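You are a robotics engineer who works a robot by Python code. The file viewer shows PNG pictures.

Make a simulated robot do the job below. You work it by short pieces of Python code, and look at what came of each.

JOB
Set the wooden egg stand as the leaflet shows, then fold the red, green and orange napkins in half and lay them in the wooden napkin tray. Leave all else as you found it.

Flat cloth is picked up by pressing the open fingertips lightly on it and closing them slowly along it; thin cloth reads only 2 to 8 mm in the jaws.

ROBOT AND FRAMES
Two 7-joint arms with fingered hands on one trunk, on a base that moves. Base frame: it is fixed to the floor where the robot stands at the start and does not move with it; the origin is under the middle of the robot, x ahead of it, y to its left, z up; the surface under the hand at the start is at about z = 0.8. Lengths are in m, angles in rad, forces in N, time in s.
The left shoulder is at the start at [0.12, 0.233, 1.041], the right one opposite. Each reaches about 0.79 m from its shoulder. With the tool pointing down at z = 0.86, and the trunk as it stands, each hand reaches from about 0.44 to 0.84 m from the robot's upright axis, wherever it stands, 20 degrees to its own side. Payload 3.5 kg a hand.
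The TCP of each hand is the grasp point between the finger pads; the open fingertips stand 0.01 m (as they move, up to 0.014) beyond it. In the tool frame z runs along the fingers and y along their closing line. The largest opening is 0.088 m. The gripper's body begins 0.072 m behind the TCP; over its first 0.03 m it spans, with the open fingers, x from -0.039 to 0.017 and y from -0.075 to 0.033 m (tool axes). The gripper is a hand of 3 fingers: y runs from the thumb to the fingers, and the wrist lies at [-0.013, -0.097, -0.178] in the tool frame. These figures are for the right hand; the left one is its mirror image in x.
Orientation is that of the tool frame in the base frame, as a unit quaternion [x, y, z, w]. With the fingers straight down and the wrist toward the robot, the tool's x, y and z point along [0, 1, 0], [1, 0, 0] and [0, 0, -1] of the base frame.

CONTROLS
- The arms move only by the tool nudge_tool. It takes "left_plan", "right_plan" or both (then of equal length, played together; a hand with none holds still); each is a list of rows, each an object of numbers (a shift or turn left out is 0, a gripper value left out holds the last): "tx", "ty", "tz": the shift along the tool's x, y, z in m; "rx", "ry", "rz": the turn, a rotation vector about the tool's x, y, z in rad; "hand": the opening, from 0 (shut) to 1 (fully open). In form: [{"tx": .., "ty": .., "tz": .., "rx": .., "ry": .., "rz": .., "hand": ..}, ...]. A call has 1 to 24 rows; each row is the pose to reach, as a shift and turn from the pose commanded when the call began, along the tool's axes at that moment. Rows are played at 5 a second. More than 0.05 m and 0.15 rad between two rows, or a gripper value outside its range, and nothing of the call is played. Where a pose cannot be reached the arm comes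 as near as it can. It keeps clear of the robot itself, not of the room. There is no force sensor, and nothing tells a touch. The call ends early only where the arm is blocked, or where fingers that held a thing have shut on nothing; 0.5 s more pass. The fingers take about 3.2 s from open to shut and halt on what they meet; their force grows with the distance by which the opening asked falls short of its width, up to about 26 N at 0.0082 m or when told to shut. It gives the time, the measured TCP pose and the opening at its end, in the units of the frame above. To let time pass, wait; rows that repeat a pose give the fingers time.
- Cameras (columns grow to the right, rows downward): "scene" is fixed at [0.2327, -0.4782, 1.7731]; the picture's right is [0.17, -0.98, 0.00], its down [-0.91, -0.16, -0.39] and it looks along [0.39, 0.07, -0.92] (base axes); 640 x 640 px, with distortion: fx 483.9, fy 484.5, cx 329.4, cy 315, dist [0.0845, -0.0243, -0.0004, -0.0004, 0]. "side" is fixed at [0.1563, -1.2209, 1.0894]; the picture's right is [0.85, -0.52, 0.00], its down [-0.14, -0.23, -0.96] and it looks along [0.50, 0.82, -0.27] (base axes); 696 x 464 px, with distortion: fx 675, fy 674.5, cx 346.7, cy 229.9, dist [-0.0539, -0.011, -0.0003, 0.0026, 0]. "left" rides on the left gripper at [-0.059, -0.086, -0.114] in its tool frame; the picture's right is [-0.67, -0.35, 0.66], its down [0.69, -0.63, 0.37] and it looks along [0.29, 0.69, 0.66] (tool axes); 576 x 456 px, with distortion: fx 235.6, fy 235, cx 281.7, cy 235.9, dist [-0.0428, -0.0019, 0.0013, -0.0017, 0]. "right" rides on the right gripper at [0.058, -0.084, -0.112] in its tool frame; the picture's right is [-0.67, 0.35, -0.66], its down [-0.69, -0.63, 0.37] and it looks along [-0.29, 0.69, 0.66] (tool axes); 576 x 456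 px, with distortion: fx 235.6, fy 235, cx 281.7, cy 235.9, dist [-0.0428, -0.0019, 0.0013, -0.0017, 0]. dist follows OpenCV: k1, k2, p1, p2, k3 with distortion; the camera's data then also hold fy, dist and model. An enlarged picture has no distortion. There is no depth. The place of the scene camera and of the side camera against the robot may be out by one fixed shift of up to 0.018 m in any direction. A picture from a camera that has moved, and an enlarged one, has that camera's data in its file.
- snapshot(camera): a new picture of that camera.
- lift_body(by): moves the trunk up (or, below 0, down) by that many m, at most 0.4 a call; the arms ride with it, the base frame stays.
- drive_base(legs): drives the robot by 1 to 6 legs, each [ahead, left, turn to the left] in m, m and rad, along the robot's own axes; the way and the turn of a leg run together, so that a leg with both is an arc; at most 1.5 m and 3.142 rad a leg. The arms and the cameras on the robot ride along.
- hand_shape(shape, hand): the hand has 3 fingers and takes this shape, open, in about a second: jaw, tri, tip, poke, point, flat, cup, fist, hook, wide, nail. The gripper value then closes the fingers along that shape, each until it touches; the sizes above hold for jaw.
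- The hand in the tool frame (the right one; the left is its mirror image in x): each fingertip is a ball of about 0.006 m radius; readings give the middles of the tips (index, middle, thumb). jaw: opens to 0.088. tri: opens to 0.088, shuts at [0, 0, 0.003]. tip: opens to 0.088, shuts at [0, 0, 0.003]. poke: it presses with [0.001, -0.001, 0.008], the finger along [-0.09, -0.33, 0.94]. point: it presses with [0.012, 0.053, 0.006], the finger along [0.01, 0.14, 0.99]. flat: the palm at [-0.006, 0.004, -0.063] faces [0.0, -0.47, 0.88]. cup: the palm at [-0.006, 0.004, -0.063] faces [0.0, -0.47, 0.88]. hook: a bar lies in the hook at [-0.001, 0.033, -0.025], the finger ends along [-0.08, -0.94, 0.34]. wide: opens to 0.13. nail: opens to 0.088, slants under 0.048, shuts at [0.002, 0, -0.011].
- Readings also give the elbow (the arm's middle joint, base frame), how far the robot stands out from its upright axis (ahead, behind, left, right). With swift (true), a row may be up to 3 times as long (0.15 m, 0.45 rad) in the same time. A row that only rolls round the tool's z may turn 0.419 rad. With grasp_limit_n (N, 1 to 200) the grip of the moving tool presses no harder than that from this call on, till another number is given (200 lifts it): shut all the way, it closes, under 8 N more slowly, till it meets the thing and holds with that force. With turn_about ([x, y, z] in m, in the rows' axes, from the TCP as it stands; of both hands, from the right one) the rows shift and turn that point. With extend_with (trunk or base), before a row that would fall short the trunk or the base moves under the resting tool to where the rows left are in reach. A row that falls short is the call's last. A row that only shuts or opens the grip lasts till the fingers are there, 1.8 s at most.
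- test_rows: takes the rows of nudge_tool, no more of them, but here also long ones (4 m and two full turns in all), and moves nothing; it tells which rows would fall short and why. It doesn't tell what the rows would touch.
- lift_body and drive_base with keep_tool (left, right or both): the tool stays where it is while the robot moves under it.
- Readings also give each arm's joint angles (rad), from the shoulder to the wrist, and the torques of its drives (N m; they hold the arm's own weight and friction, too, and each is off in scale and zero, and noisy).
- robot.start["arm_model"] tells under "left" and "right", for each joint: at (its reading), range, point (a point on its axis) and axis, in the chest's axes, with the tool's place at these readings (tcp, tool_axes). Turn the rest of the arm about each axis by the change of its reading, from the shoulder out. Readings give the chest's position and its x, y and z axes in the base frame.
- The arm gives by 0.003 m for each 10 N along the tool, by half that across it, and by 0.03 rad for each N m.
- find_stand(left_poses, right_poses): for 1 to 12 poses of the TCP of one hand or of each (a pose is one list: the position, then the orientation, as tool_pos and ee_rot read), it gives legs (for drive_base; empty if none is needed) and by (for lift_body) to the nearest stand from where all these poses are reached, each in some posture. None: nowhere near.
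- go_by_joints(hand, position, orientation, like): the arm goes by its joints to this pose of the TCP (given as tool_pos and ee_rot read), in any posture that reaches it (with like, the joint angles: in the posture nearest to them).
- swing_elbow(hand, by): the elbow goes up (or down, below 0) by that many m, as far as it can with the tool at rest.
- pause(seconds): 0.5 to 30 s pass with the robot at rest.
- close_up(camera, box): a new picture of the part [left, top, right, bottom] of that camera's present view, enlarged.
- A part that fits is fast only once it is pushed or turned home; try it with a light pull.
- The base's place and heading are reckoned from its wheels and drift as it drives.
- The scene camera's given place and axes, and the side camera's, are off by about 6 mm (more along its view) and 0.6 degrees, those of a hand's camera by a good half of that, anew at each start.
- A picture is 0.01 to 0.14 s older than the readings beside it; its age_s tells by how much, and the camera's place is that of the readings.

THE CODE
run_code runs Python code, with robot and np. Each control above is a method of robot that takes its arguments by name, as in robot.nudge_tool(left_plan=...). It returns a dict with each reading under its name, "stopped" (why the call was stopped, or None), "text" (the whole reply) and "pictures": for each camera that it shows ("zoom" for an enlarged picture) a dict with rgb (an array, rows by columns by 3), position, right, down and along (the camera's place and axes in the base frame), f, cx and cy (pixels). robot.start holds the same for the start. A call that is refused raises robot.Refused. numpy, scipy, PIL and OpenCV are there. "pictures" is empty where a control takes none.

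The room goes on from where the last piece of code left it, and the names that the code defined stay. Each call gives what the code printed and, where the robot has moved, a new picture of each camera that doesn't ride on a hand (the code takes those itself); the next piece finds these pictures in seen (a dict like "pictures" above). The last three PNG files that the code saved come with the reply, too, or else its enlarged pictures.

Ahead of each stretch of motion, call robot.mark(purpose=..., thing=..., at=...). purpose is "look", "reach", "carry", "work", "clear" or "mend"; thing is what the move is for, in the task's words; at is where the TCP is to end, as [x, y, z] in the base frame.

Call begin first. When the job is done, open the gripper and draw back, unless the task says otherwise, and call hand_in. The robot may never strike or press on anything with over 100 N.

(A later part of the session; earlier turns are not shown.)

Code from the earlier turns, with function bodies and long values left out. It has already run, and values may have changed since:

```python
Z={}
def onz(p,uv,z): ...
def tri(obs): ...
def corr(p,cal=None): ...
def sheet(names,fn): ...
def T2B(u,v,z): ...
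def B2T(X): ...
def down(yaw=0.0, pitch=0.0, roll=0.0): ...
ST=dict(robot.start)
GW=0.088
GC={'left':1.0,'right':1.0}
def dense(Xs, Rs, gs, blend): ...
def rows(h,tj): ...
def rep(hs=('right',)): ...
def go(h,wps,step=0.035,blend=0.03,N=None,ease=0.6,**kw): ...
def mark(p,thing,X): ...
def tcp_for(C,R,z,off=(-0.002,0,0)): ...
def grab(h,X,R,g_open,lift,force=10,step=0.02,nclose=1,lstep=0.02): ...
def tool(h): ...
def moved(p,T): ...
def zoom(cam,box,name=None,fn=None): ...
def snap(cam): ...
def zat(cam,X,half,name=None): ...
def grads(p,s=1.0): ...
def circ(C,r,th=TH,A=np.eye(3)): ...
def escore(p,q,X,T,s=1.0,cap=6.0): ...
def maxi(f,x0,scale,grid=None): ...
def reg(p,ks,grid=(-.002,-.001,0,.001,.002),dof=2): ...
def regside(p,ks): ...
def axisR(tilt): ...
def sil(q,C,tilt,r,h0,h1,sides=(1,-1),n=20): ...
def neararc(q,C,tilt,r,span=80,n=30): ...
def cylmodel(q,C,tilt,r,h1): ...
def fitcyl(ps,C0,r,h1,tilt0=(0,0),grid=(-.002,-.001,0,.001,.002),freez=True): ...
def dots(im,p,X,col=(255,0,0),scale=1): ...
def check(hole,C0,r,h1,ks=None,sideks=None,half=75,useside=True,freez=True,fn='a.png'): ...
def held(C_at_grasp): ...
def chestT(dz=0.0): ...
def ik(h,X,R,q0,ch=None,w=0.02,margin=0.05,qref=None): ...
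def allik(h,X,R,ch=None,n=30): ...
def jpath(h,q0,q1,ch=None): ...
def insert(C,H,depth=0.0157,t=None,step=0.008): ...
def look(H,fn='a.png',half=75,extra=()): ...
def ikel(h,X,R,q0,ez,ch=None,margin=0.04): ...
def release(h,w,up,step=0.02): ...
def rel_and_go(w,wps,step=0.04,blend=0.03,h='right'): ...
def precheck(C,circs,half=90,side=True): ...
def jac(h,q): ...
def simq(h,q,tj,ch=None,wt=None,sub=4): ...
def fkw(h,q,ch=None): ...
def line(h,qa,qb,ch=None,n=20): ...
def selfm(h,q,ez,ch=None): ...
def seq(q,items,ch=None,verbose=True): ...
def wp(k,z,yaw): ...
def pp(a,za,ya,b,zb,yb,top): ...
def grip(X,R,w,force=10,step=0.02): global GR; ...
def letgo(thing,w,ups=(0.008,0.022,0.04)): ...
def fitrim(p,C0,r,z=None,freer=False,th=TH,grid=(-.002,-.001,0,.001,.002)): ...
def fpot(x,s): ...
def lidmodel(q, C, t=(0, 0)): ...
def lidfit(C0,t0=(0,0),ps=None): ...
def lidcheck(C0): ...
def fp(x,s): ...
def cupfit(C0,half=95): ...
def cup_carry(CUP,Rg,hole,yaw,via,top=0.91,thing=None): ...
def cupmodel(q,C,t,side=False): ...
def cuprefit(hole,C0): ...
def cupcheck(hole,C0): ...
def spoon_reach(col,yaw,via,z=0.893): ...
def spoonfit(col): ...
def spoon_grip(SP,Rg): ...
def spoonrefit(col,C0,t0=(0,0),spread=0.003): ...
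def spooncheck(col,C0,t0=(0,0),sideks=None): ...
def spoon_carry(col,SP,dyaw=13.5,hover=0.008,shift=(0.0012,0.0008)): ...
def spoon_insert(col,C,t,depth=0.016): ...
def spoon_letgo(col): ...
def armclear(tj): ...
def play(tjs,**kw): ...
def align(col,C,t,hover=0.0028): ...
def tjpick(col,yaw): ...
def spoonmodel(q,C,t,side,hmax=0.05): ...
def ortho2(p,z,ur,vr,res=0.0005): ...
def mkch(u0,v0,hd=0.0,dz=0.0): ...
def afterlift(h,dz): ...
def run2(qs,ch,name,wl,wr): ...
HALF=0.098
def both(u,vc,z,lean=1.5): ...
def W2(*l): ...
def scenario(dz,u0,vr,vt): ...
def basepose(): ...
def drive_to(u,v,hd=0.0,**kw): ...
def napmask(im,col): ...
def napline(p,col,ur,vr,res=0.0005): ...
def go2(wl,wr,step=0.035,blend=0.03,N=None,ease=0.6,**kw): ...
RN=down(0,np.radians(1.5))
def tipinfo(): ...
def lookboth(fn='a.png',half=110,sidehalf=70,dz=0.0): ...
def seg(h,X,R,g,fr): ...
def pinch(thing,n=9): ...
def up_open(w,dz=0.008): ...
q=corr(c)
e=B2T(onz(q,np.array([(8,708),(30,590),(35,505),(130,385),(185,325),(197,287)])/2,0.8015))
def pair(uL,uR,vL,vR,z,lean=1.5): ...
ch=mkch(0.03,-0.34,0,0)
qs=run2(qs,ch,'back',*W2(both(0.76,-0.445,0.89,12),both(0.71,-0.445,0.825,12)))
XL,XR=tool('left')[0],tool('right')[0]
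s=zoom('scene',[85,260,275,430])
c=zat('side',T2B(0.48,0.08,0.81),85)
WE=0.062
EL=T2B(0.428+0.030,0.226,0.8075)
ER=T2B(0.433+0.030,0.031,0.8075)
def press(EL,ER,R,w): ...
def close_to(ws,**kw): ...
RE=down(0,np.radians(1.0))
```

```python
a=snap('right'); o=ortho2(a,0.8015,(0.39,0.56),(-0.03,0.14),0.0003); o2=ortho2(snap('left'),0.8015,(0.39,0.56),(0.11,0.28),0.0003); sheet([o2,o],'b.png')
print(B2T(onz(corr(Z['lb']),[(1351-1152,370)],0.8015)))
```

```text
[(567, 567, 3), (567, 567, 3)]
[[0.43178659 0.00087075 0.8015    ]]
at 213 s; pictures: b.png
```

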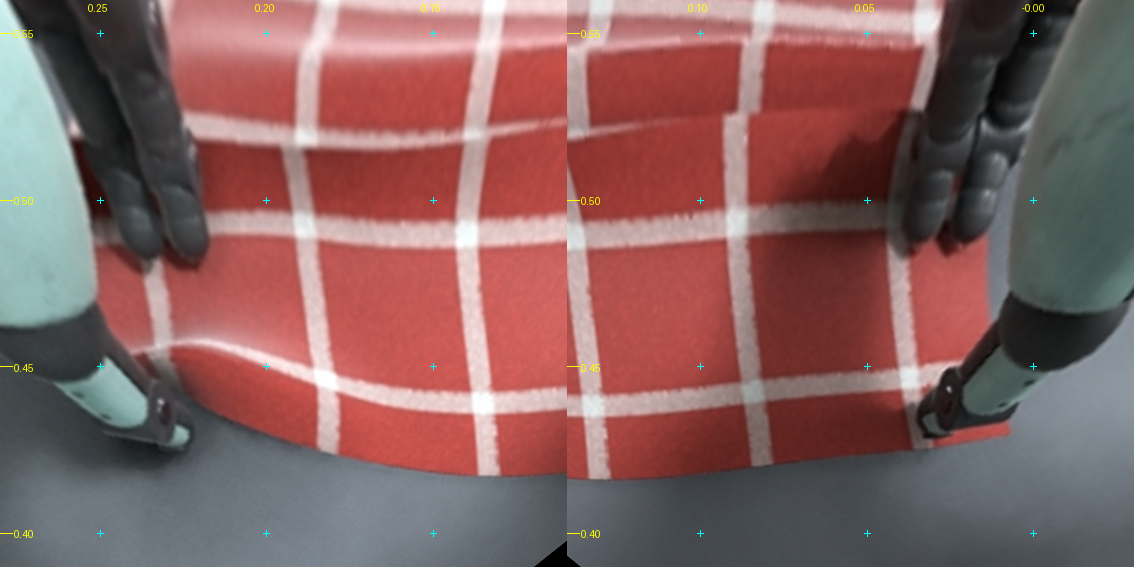

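```python
RE2=down(0,np.radians(2.3)); WE=0.066
ER=T2B(0.4565,0.031,0.8075); XR,R_=tool('right'); XL,RL=tool('left')
mark('mend','red napkin',ER)
EL=XL-[0,0,0.0028]; gl=0.042/GW
tr_=[(XR+[0,0,0.006],R_,0.045/GW),(XR+[0,0,0.008]+T2B(-0.004,0,0),RE2,WE/GW),(ER+[0,0,0.011],RE2,WE/GW),(ER+[0,0,0.011],RE2,WE/GW),(ER+[0,0,0.005],RE2,WE/GW),(ER+[0,0,0.001],RE2,WE/GW),(ER,RE2,WE/GW)]
play({'right':tr_}); tipinfo()
lookboth('b.png',sidehalf=65)
```

```text
arm to spoon tops 0.334
right uvz [0.4567 0.0312 0.8106] yaw 0.2 tilt [ 0.042  0.006 -0.999] w 0.0655 q [ 1.58  0.83 -1.3   2.18  1.38 -1.96  2.34] elbow [ 0.355 -0.27   1.004]
stopped None t 214.8
left [[0.4834, 0.2208, 0.8079], [0.4834, 0.2349, 0.8086], [0.4347, 0.2251, 0.8066]] 0.0363
right [[0.4949, 0.0361, 0.8084], [0.4956, 0.0219, 0.8092], [0.4161, 0.0314, 0.8069]] 0.0655
[(454, 576, 3), (454, 576, 3), (460, 696, 3)]
at 215 s; pictures: scene, side, b.png
```

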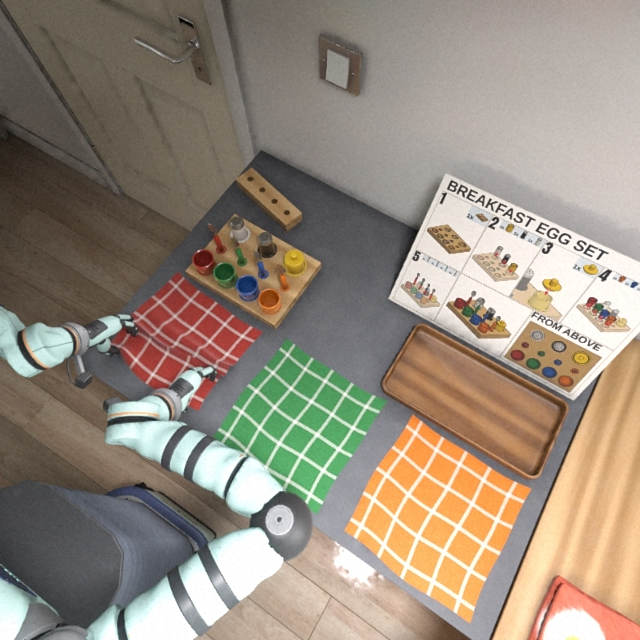

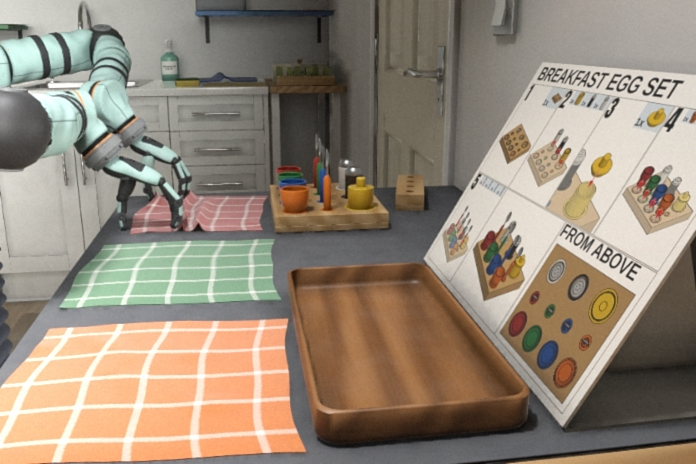

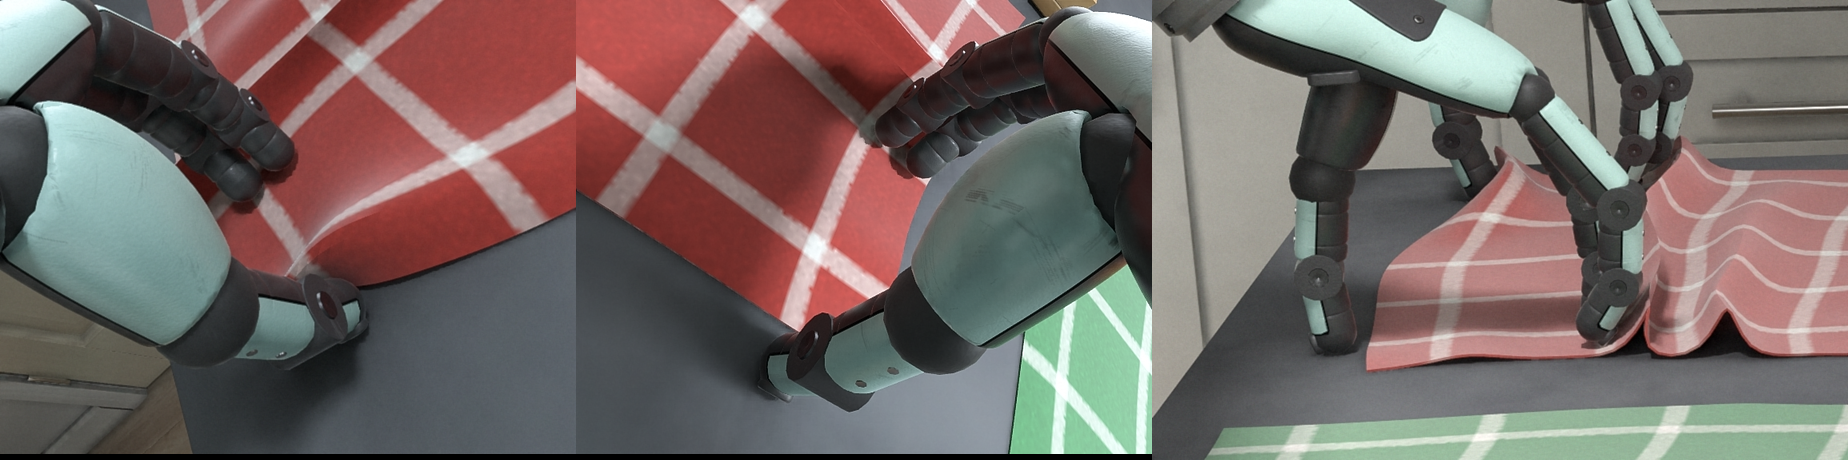

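```python
mark('work','red napkin',tool('right')[0])
XL,RL=tool('left'); XR,RR=tool('right')
play({'left':[(XL-[0,0,0.002],RL,0.036/GW),(XL-[0,0,0.002],RL,0.0),(XL-[0,0,0.002],RL,0.0)],'right':[(XR,RR,WE/GW),(XR,RR,0.0),(XR,RR,0.0)]},grasp_limit_n=20); tipinfo()
lookboth(half=80,sidehalf=65)
```

```text
arm to spoon tops 0.343
left uvz [0.4578 0.2257 0.8117] yaw 0.0 tilt [ 0.017  0.001 -1.   ] w 0.0 q [ 1.8   1.18 -1.61  2.3   1.25 -1.51  2.17] elbow [0.307 0.505 1.084]
right uvz [0.456  0.0313 0.8094] yaw 0.2 tilt [ 0.045  0.004 -0.999] w 0.0015 q [ 1.58  0.83 -1.3   2.18  1.37 -1.96  2.34] elbow [ 0.355 -0.27   1.003]
stopped None t 218.7
left [[0.4574, 0.2202, 0.8092], [0.4558, 0.2348, 0.8082], [0.447, 0.2251, 0.8062]] 0.0
right [[0.4473, 0.0357, 0.8107], [0.4533, 0.0229, 0.8095], [0.4417, 0.0304, 0.8084]] 0.0015
[(454, 576, 3), (454, 576, 3), (460, 696, 3)]
at 221 s; pictures: scene, side, a.png
```

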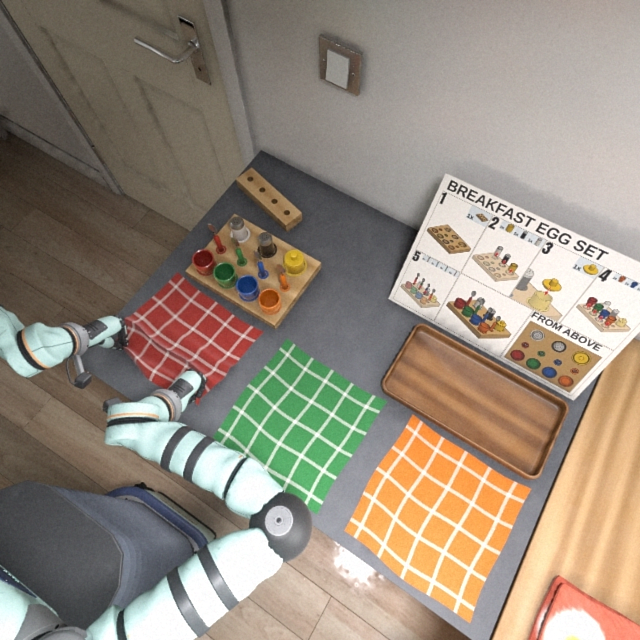

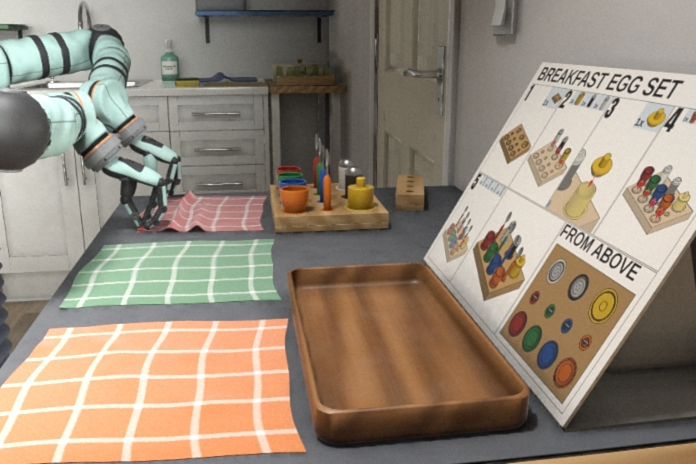

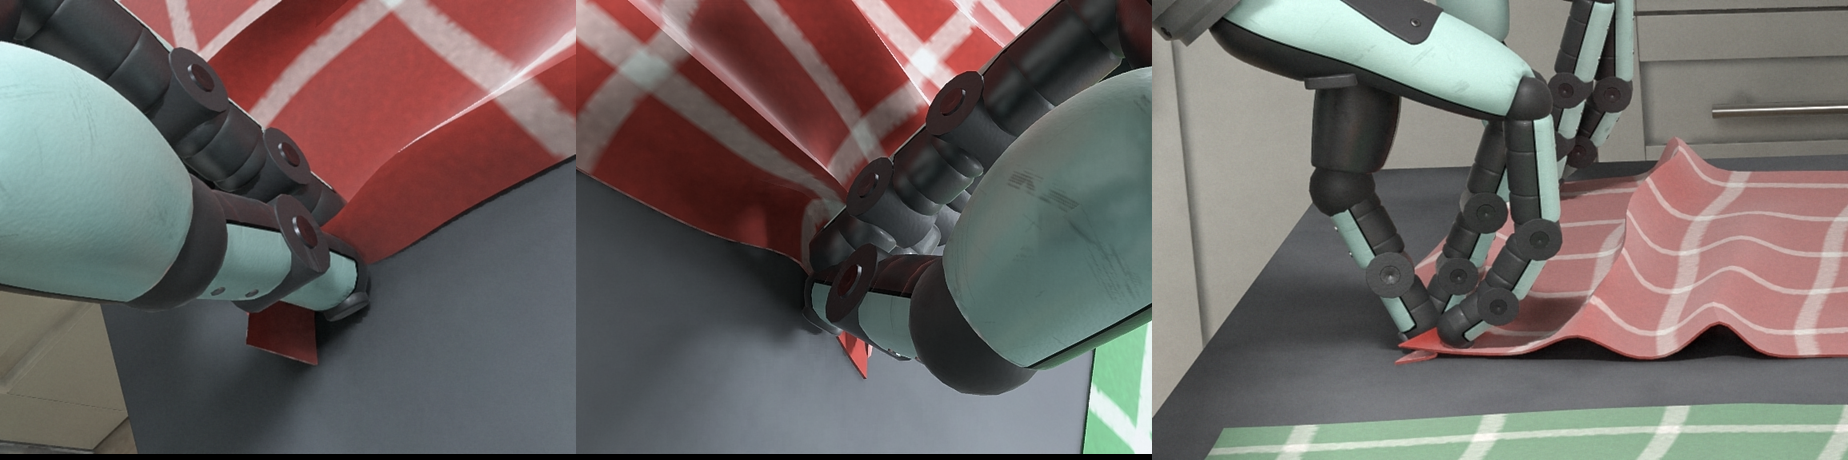

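```python
import inspect
rep(['left','right'])
```

```text
left uvz [0.4578 0.2257 0.8117] yaw 0.0 tilt [ 0.017  0.001 -1.   ] w 0.0 q [ 1.8   1.18 -1.61  2.3   1.25 -1.51  2.17] elbow [0.307 0.505 1.084]
right uvz [0.456  0.0313 0.8094] yaw 0.2 tilt [ 0.045  0.004 -0.999] w 0.0015 q [ 1.58  0.83 -1.3   2.18  1.37 -1.96  2.34] elbow [ 0.355 -0.27   1.003]
stopped None t 218.7
at 221 s; pictures: none, as the robot has not moved
```

```python
R=down(0,np.radians(1.5))
EL=T2B(0.468,0.2257,0.865); ER=T2B(0.468,0.0313,0.865)
mark('carry','red napkin',ER)
play({'left':seg('left',EL,R,0,(0.1,0.3,0.6,0.85,1)),'right':seg('right',ER,R,0,(0.1,0.3,0.6,0.85,1))})
lookboth('a.png',150,110,0.02)
```

```text
arm to spoon tops 0.342
left uvz [0.4686 0.2262 0.8618] yaw 0.0 tilt [ 0.029 -0.003 -1.   ] w 0.0 q [ 1.9   1.23 -1.56  2.29  1.41 -1.53  2.09] elbow [0.298 0.509 1.112]
right uvz [0.468  0.0316 0.8627] yaw -0.4 tilt [ 0.029 -0.007 -1.   ] w 0.0 q [ 1.71  0.86 -1.24  2.15  1.56 -1.99  2.31] elbow [ 0.358 -0.267  1.043]
stopped None t 223.0
[(454, 576, 3), (454, 576, 3), (460, 696, 3)]
at 226 s; pictures: scene, side, a.png
```

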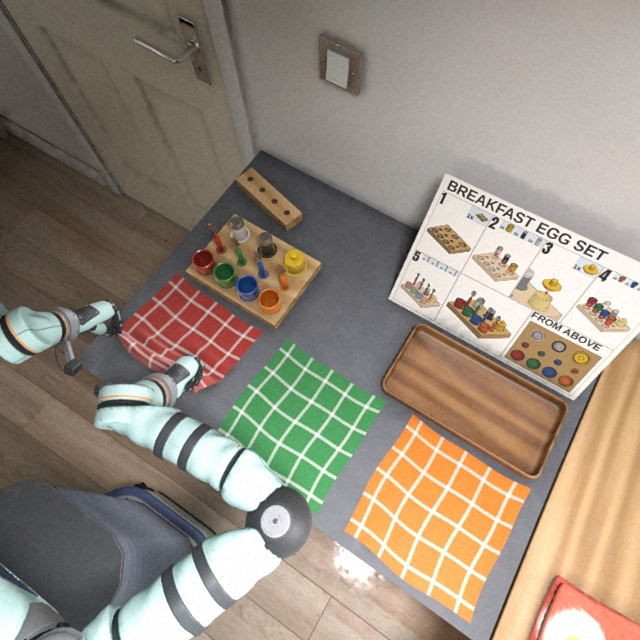

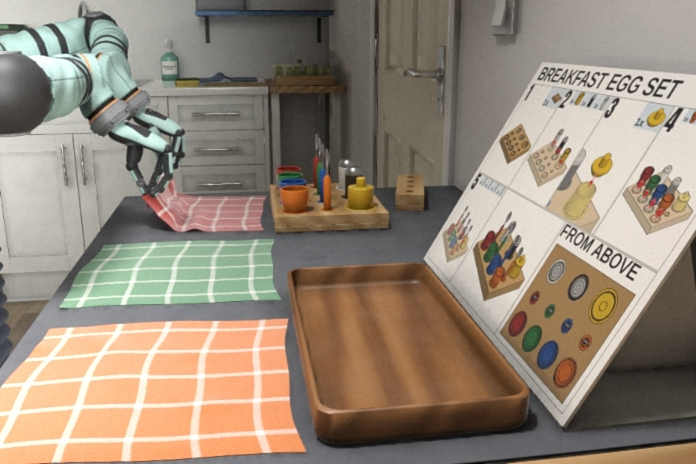

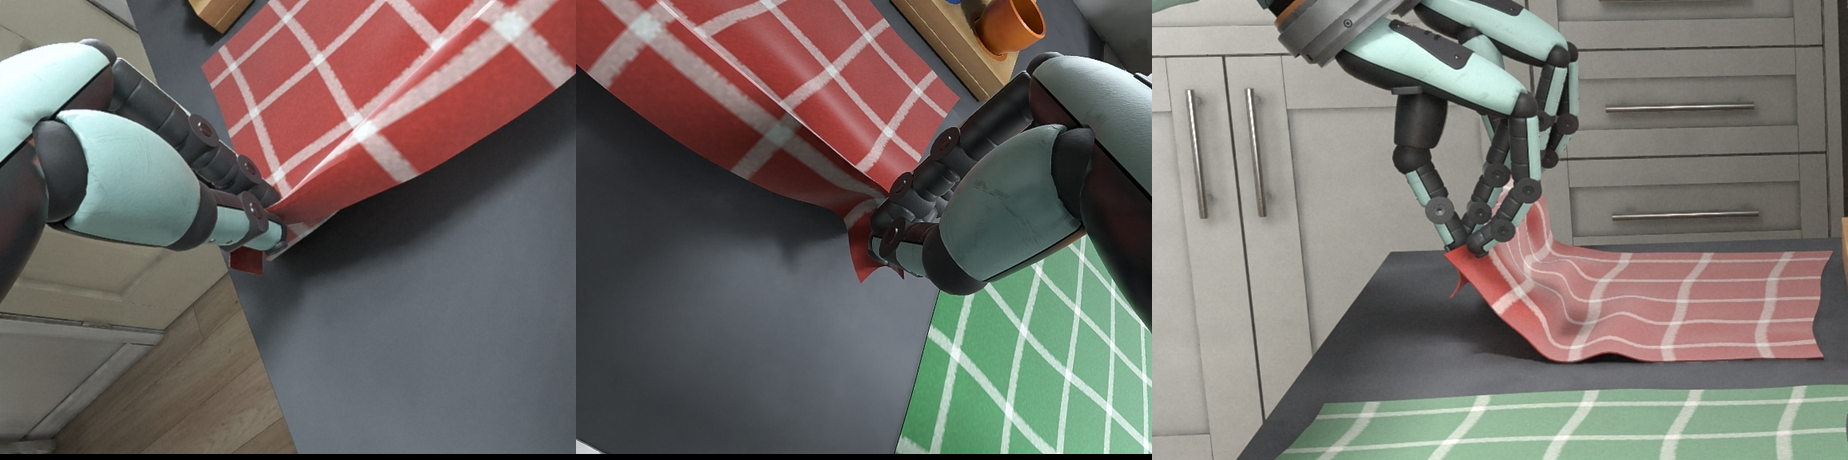

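```python
print(basepose(), B2T(basepose()[0]))
```

```text
(array([-0.0101,  0.0938,  0.    ]), np.float64(-0.403)) [-0.04637848  0.08215526  0.        ]
at 226 s; pictures: none, as the robot has not moved
```

```python
qs={h:np.array(ST[h+'_joint angles']) for h in('left','right')}
vc=0.129
qs=run2(qs,chestT(),'lift',*W2(both(0.51,vc,0.96,3),both(0.545,vc-0.01,1.075,6)))
for (u0,v0) in((0.03,-0.34),(0.06,-0.38),(0.09,-0.38)):
    print(u0,v0)
    ch=mkch(u0,v0)
    q=run2(qs,ch,'over',*W2(both(0.69,-0.445,1.075,6)))
    q=run2(q,ch,'lay',*W2(both(0.70,-0.445,1.03,6),both(0.79,-0.445,0.93,8)))
    q=run2(q,ch,'back',*W2(both(0.76,-0.445,0.89,6),both(0.70,-0.445,0.825,2)))
    q=run2(q,ch,'up',*W2(both(0.68,-0.445,0.90,2)))
```

```text
lift      left  [ 2.25  1.16 -1.4   1.79  1.9  -1.66  1.66] el [0.29 0.48 1.19] minz 1.12 margin 0.24 err 0.000
  lift      right [ 2.03  0.89 -1.02  1.7   1.88 -2.06  1.89] el [ 0.35 -0.25  1.14] minz 1.05 margin 0.38 err 0.000
0.03 -0.34
  over      left  [ 2.28  0.64 -1.41  1.2   1.84 -1.64  1.59] el [ 0.42 -0.1   1.18] minz 1.18 margin 0.69 err 0.000
  over      right [ 1.82  1.07 -0.84  1.5   1.75 -1.88  1.37] el [ 0.4  -0.74  1.1 ] minz 1.10 margin 0.81 err 0.000
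  lay       left  [ 2.01  0.39 -1.46  0.76  1.52 -1.23  1.3 ] el [ 0.45 -0.15  1.09] minz 1.09 margin 0.71 err 0.000
  lay       right [ 1.61  0.84 -0.88  1.17  1.31 -1.41  1.06] el [ 0.43 -0.7   1.03] minz 1.03 margin 0.98 err 0.000
  back      left  [ 1.9   0.55 -1.58  1.31  1.41 -1.31  1.75] el [ 0.45 -0.09  1.06] minz 1.06 margin 0.81 err 0.000
  back      right [ 1.36  0.99 -0.93  1.61  1.27 -1.45  1.35] el [ 0.39 -0.75  0.98] minz 0.98 margin 0.91 err 0.000
  up        left  [ 2.03  0.63 -1.54  1.42  1.57 -1.44  1.78] el [ 0.45 -0.08  1.11] minz 1.07 margin 0.93 err 0.000
  up        right [ 1.47  1.07 -0.89  1.71  1.46 -1.62  1.42] el [ 0.39 -0.76  1.02] minz 0.99 margin 0.80 err 0.000
0.06 -0.38
  over      left  [ 2.28  0.82 -1.42  1.46  1.86 -1.66  1.68] el [ 0.44 -0.09  1.19] minz 1.19 margin 0.69 err 0.000
  over      right [ 1.87  1.05 -0.89  1.63  1.8  -1.95  1.56] el [ 0.43 -0.77  1.11] minz 1.11 margin 0.81 err 0.000
  lay       left  [ 1.99  0.62 -1.47  1.15  1.48 -1.3   1.49] el [ 0.48 -0.12  1.1 ] minz 1.10 margin 0.71 err 0.000
  lay       right [ 1.62  0.85 -0.92  1.35  1.32 -1.51  1.27] el [ 0.46 -0.74  1.03] minz 1.03 margin 0.85 err 0.000
  back      left  [ 1.88  0.72 -1.57  1.57  1.37 -1.36  1.85] el [ 0.48 -0.08  1.07] minz 1.07 margin 0.95 err 0.000
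  back      right [ 1.39  0.96 -0.98  1.74  1.27 -1.56  1.54] el [ 0.43 -0.79  0.98] minz 0.98 margin 0.78 err 0.000
  up        left  [ 2.01  0.79 -1.53  1.67  1.55 -1.48  1.87] el [ 0.47 -0.07  1.12] minz 1.08 margin 0.85 err 0.000
  up        right [ 1.51  1.05 -0.95  1.83  1.48 -1.72  1.62] el [ 0.42 -0.79  1.02] minz 0.99 margin 0.68 err 0.000
0.09 -0.38
  over      left  [ 2.31  0.87 -1.43  1.59  1.9  -1.7   1.78] el [ 0.46 -0.07  1.2 ] minz 1.19 margin 0.65 err 0.000
  over      right [ 1.88  1.12 -0.9   1.76  1.87 -1.98  1.66] el [ 0.45 -0.78  1.12] minz 1.12 margin 0.75 err 0.000
  lay       left  [ 2.    0.7  -1.49  1.34  1.47 -1.36  1.63] el [ 0.5  -0.1   1.11] minz 1.11 margin 0.68 err 0.000
  lay       right [ 1.59  0.92 -0.92  1.52  1.34 -1.57  1.38] el [ 0.48 -0.76  1.03] minz 1.03 margin 0.72 err 0.000
  back      left  [ 1.89  0.75 -1.59  1.7   1.37 -1.42  1.97] el [ 0.5  -0.07  1.08] minz 1.08 margin 0.81 err 0.000
  back      right [ 1.37  1.02 -0.99  1.88  1.28 -1.61  1.64] el [ 0.45 -0.8   0.98] minz 0.98 margin 0.64 err 0.000
  up        left  [ 2.04  0.83 -1.54  1.8   1.56 -1.53  1.98] el [ 0.49 -0.06  1.12] minz 1.09 margin 0.72 err 0.000
  up        right [ 1.5   1.1  -0.95  1.97  1.51 -1.76  1.72] el [ 0.45 -0.81  1.03] minz 0.99 margin 0.55 err 0.000
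at 226 s; pictures: none, as the robot has not moved
```

```python
vc=0.129
wl,wr=W2(both(0.51,vc,0.96,3),both(0.545,vc-0.008,1.075,5))
mark('carry','red napkin',wr[-1][0])
go2(wl,wr,step=0.028)
lookboth('a.png',260,160,0.10)
```

```text
arm to spoon tops 0.341
left uvz [0.545  0.2181 1.0748] yaw -0.1 tilt [ 0.083  0.003 -0.997] w 0.0 q [ 2.26  1.17 -1.4   1.79  1.93 -1.67  1.65] elbow [0.287 0.474 1.193]
right uvz [0.5457 0.0226 1.0743] yaw 0.2 tilt [ 0.083  0.003 -0.997] w 0.0 q [ 2.05  0.88 -1.03  1.68  1.91 -2.06  1.89] elbow [ 0.347 -0.247  1.145]
stopped None t 230.3
[(454, 576, 3), (454, 576, 3), (460, 696, 3)]
at 234 s; pictures: scene, side, a.png
```

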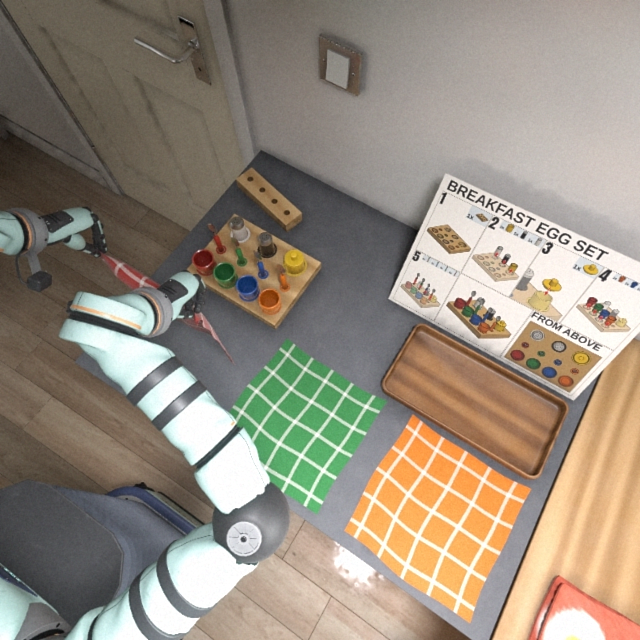

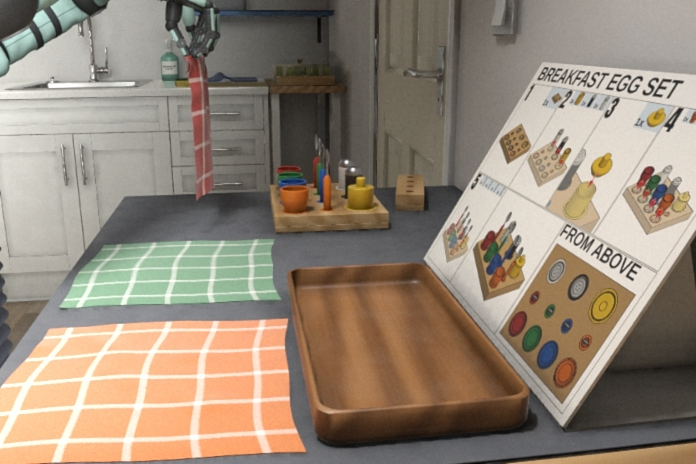

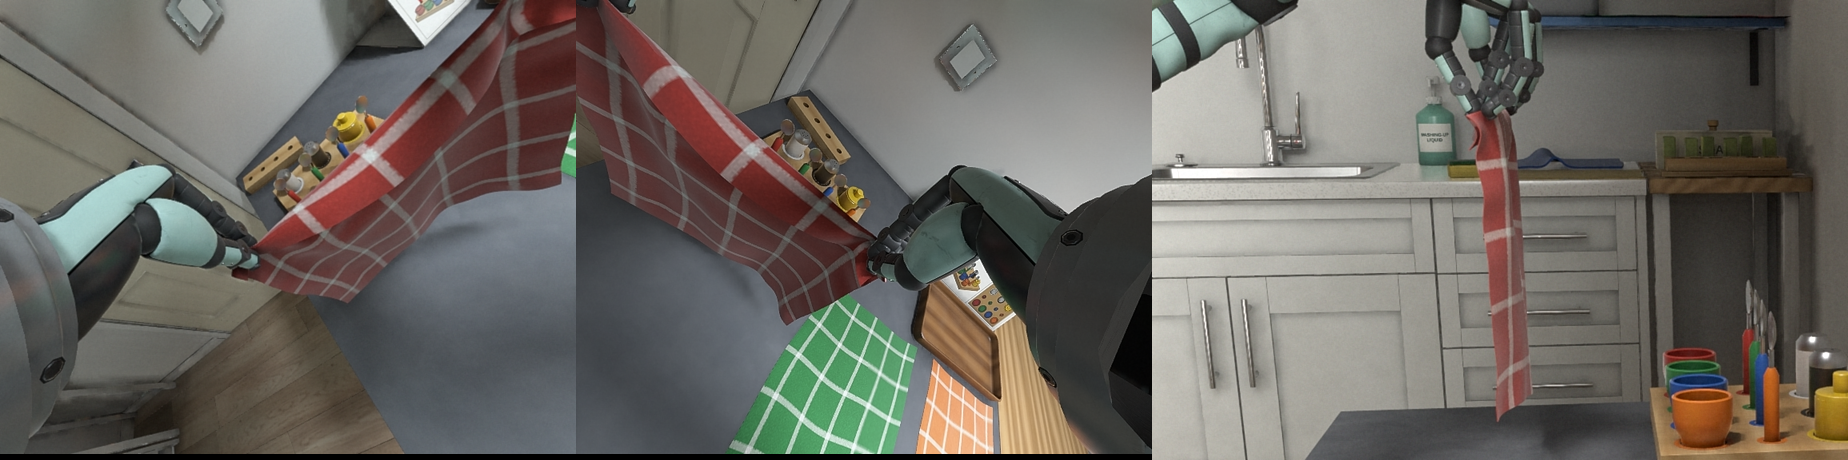

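```python
pl=snap('left'); pr=snap('right'); ps=snap('side'); pc=snap('scene')
from PIL import Image
sheet([np.array(Image.fromarray(pl['rgb']).resize((864,684))),np.array(Image.fromarray(pr['rgb']).resize((864,684)))],'a.png')
b=zat('side',T2B(0.545,0.0,0.85),40); Z['b1']=b
c=zat('scene',T2B(0.545,0.05,0.90),80); Z['c1']=c
sheet([b['rgb'],c['rgb']],'b.png')
```

```text
[(684, 864, 3), (684, 864, 3)]
[(460, 696, 3), (640, 640, 3)]
at 238 s; pictures: a.png, b.png
```

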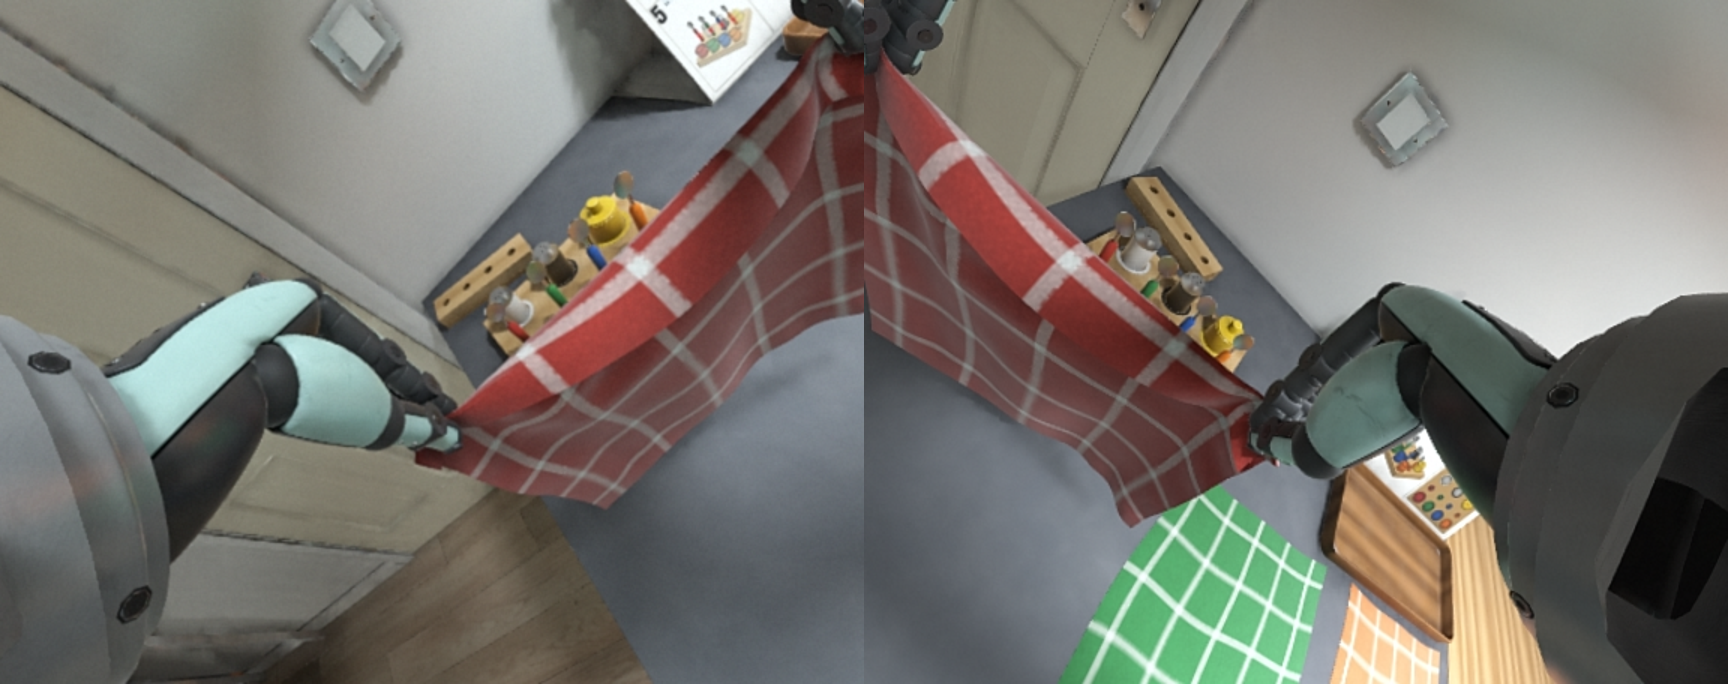

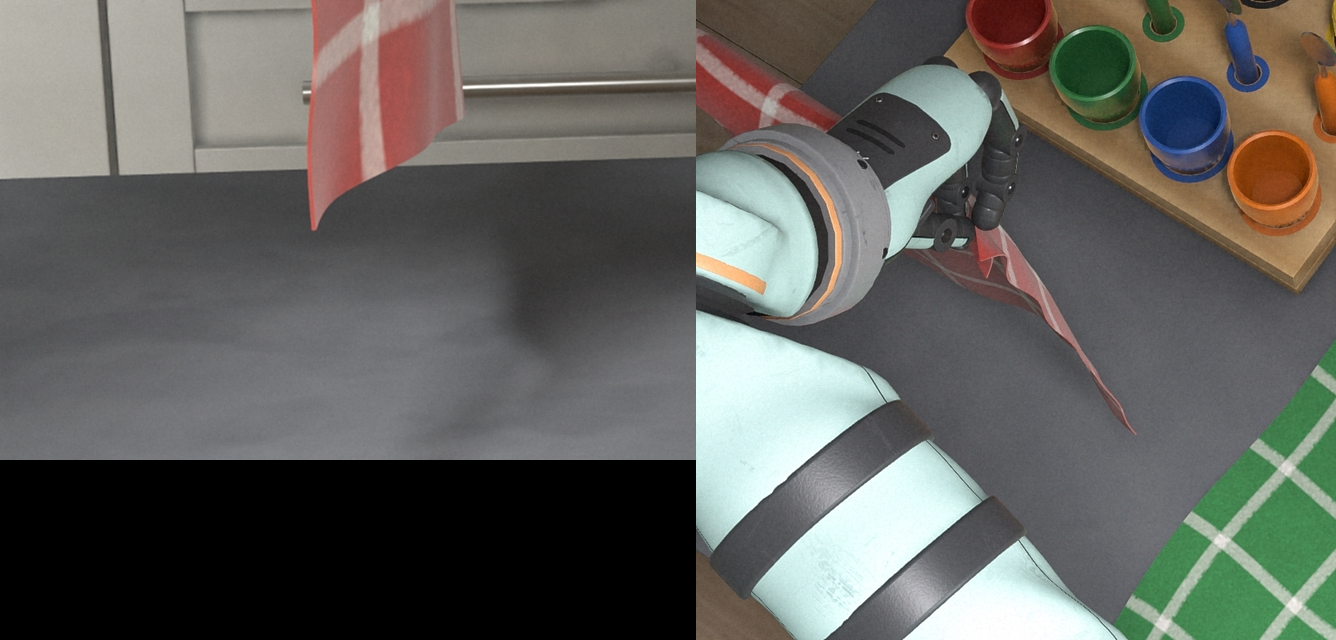

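```python
X,e=tri([(corr(Z['b1']),(314,230)),(corr(Z['c1']),(1135-696,433)),(corr(pr),((1131-864)/1.5,527/1.5))]); print('bottom right',B2T(X).round(4),e)
X,e=tri([(corr(pl),(607/1.5,508/1.5)),(corr(pr),((872-864)/1.5,330/1.5))]); print('bottom left',B2T(X).round(4),e)
X,e=tri([(corr(pl),(637/1.5,267/1.5)),(corr(pr),((955-864)/1.5,152/1.5))]); print('cross a',B2T(X).round(4),e)
X,e=tri([(corr(pl),(748/1.5,152/1.5)),(corr(pr),((1071-864)/1.5,262/1.5))]); print('cross b',B2T(X).round(4),e)
X,e=tri([(corr(pl),(687/1.5,310/1.5)),(corr(pr),((924-864)/1.5,185/1.5))]); print('hem a',B2T(X).round(4),e)
X,e=tri([(corr(pl),(783/1.5,203/1.5)),(corr(pr),((1030-864)/1.5,302/1.5))]); print('hem b',B2T(X).round(4),e)
```

```text
bottom right [ 0.5389 -0.0161  0.8541] [array([2.1, 3.7]), array([-2.6, -0.6]), array([0.8, 0.3])]
bottom left [0.5442 0.2275 0.8436] [array([0.5, 0.7]), array([ 0.8, -0.5])]
cross a [0.5028 0.1389 1.1101] [array([1.1, 1. ]), array([ 1.1, -0.8])]
cross b [0.5056 0.1073 1.1077] [array([3.8, 2.9]), array([ 2.9, -2.6])]
hem a [0.4945 0.1383 1.1022] [array([-3.2, -3.2]), array([-3.9,  2.2])]
hem b [0.4981 0.1078 1.0958] [array([5.8, 4. ]), array([ 4.5, -3.8])]
at 238 s; pictures: none, as the robot has not moved
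```

```python
VC=-0.445+0.010
mark('carry','red napkin',T2B(0.68,VC-HALF,1.06))
drive_to(0.03,-0.345)
wl,wr=W2(both(0.672,VC+0.03,1.072,5),both(0.680,VC,1.055,5))
go2(wl,wr,step=0.025)
def looktray(fn='a.png'):
    a=zoom('side',[230,130,590,460]); b=zoom('scene',[360,280,600,520]); Z['ts']=a; Z['tc']=b
    sheet([a['rgb'],b['rgb']],fn)
looktray()
pl=snap('left'); pr=snap('right')
sheet([np.array(Image.fromarray(pl['rgb']).resize((864,684))),np.array(Image.fromarray(pr['rgb']).resize((864,684)))],'b.png')
```

```text
base [ 0.0361 -0.3441  0.    ] heading 0.3
left uvz [ 0.6243 -0.2047  1.0742] yaw 0.2 tilt [ 0.085  0.002 -0.996] w 0.0 q [ 2.26  1.17 -1.4   1.79  1.93 -1.67  1.65] elbow [0.364 0.051 1.193]
right uvz [ 0.6254 -0.3999  1.0738] yaw 0.4 tilt [ 0.083  0.003 -0.997] w 0.0 q [ 2.05  0.88 -1.03  1.69  1.91 -2.06  1.89] elbow [ 0.427 -0.67   1.145]
stopped None t 240.6
arm to spoon tops 0.528
left uvz [ 0.68   -0.3365  1.0553] yaw 0.2 tilt [ 0.085  0.002 -0.996] w 0.0 q [ 2.27  0.7  -1.43  1.35  1.84 -1.65  1.67] elbow [ 0.421 -0.077  1.185]
right uvz [ 0.6803 -0.5324  1.056 ] yaw -0.0 tilt [ 0.087 -0.002 -0.996] w 0.0 q [ 1.82  1.11 -0.89  1.62  1.78 -1.88  1.48] elbow [ 0.4   -0.746  1.105]
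stopped None t 244.0
[(460, 696, 3), (640, 640, 3)]
[(684, 864, 3), (684, 864, 3)]
at 247 s; pictures: scene, side, a.png, b.png
```

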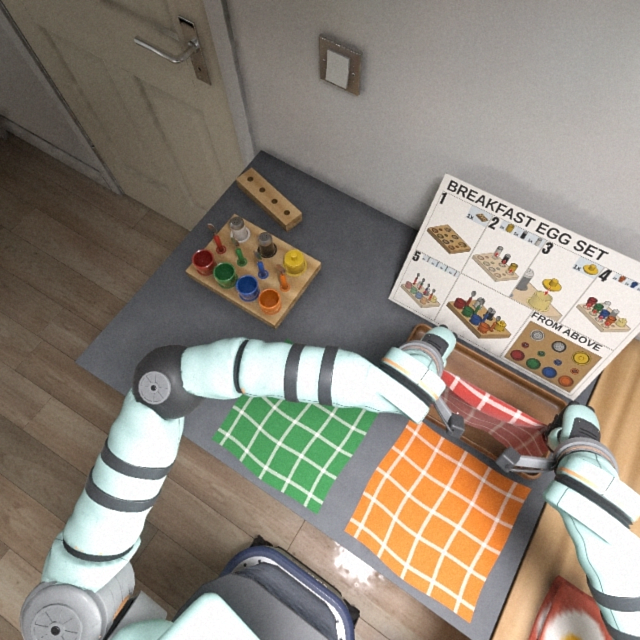

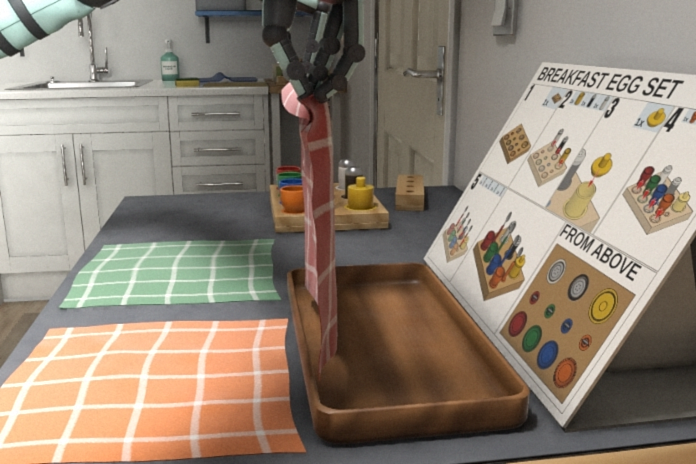

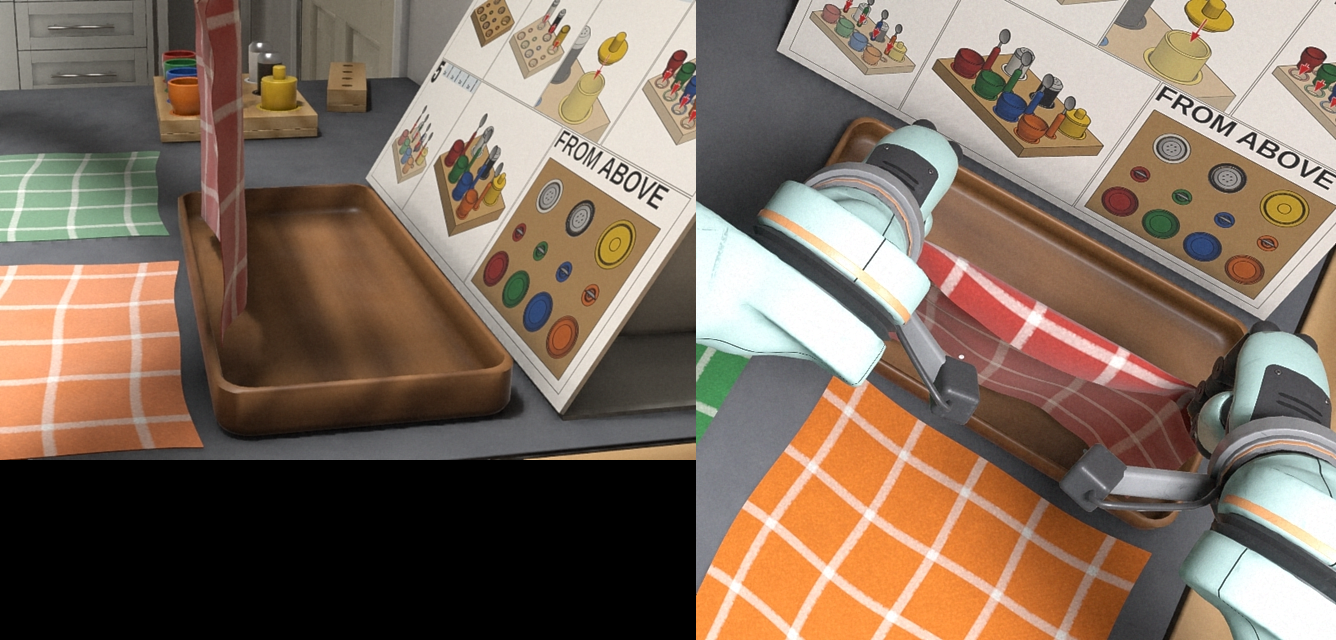

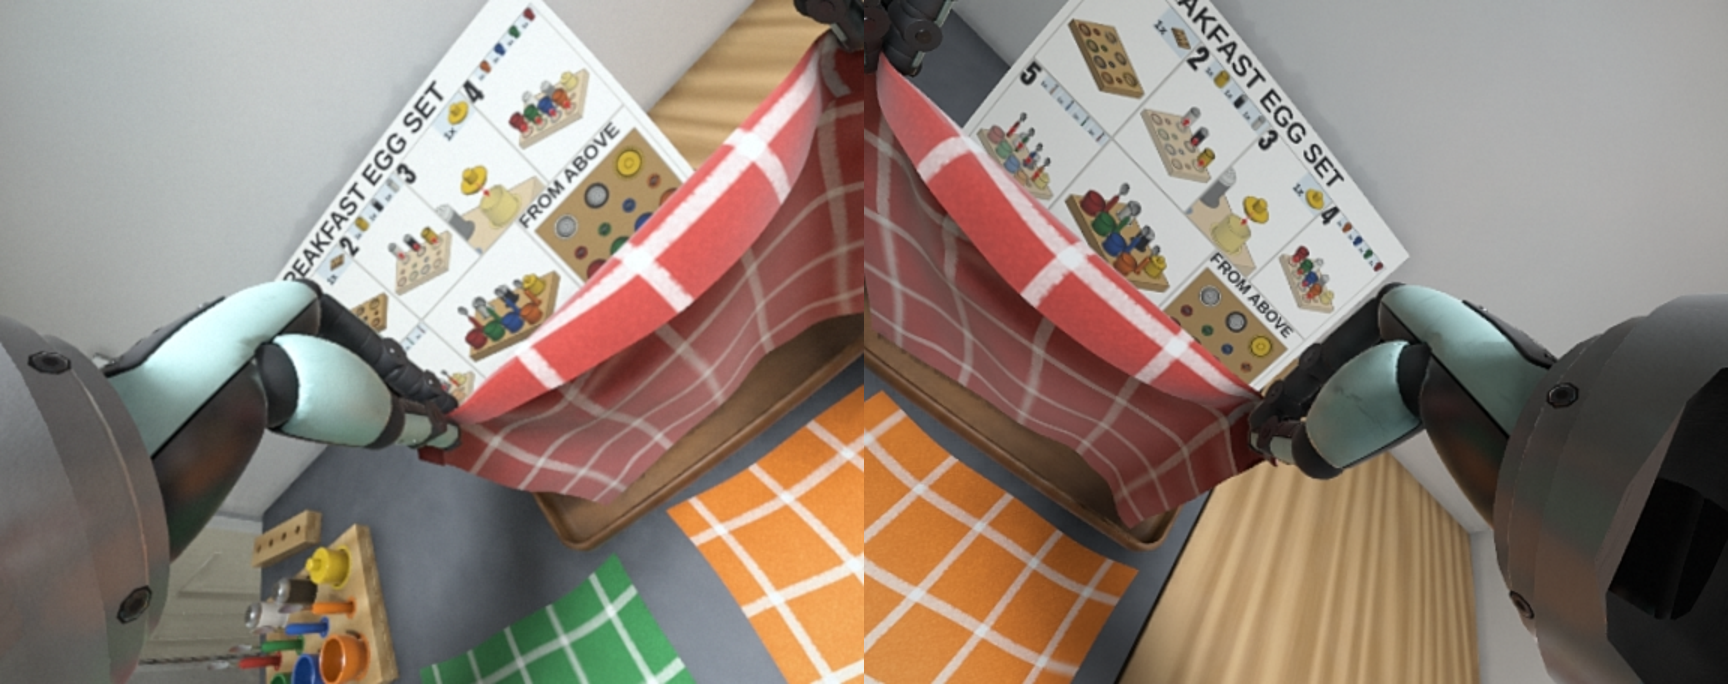

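```python
print('L orange far-left',B2T(onz(corr(pl),(668/1.5,510/1.5),0.803)).round(4))
print('R orange far-right',B2T(onz(corr(pr),((1137-864)/1.5,571/1.5),0.803)).round(4))
print('R orange far-left',B2T(onz(corr(pr),((882-864)/1.5,391/1.5),0.803)).round(4))
print('L green far-right',B2T(onz(corr(pl),(615/1.5,555/1.5),0.803)).round(4))
pc=snap('scene')
for uv in((413,417),(530,489),(386,402)): print('scene',B2T(onz(corr(pc),uv,0.803)).round(4))
print('scene zoom',B2T(onz(corr(Z['tc']),(1152-696,553),0.803)).round(4))
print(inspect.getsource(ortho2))
o=[ortho2(p,0.803,(0.55,0.85),(-0.66,-0.22),0.0008) for p in (pl,pr,pc)]
print(type(o[0]))
```

```text
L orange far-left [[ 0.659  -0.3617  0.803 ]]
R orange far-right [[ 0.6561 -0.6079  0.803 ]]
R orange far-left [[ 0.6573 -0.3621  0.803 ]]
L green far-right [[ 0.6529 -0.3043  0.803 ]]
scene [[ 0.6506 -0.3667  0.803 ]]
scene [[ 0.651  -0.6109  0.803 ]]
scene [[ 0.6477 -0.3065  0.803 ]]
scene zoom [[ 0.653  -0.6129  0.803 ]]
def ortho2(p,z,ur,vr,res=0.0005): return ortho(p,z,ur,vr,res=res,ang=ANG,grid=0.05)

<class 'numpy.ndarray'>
at 251 s; pictures: none, as the robot has not moved
```

```python
VC=-0.432
wl,wr=W2(both(0.692,VC,1.037,5),both(0.725,VC,1.008,5),both(0.818,VC,0.916,6))
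mark('work','red napkin',wr[-1][0])
go2(wl,wr,step=0.018,blend=0.015)
def look4():
    global pl,pr
    looktray(); pl=snap('left'); pr=snap('right')
    sheet([np.array(Image.fromarray(pl['rgb']).resize((864,684))),np.array(Image.fromarray(pr['rgb']).resize((864,684)))],'b.png')
look4()
```

```text
arm to spoon tops 0.522
left uvz [ 0.821  -0.3349  0.9162] yaw -0.3 tilt [ 0.106 -0.003 -0.994] w 0.0 q [ 1.99  0.24 -1.37  0.42  1.56 -1.17  1.02] elbow [ 0.445 -0.187  1.071]
right uvz [ 0.8185 -0.5294  0.9156] yaw 0.0 tilt [ 0.105  0.    -0.994] w 0.0 q [ 1.66  0.76 -0.91  1.    1.32 -1.37  1.  ] elbow [ 0.446 -0.668  1.03 ]
stopped None t 255.9
[(460, 696, 3), (640, 640, 3)]
[(684, 864, 3), (684, 864, 3)]
at 259 s; pictures: scene, side, a.png, b.png
```

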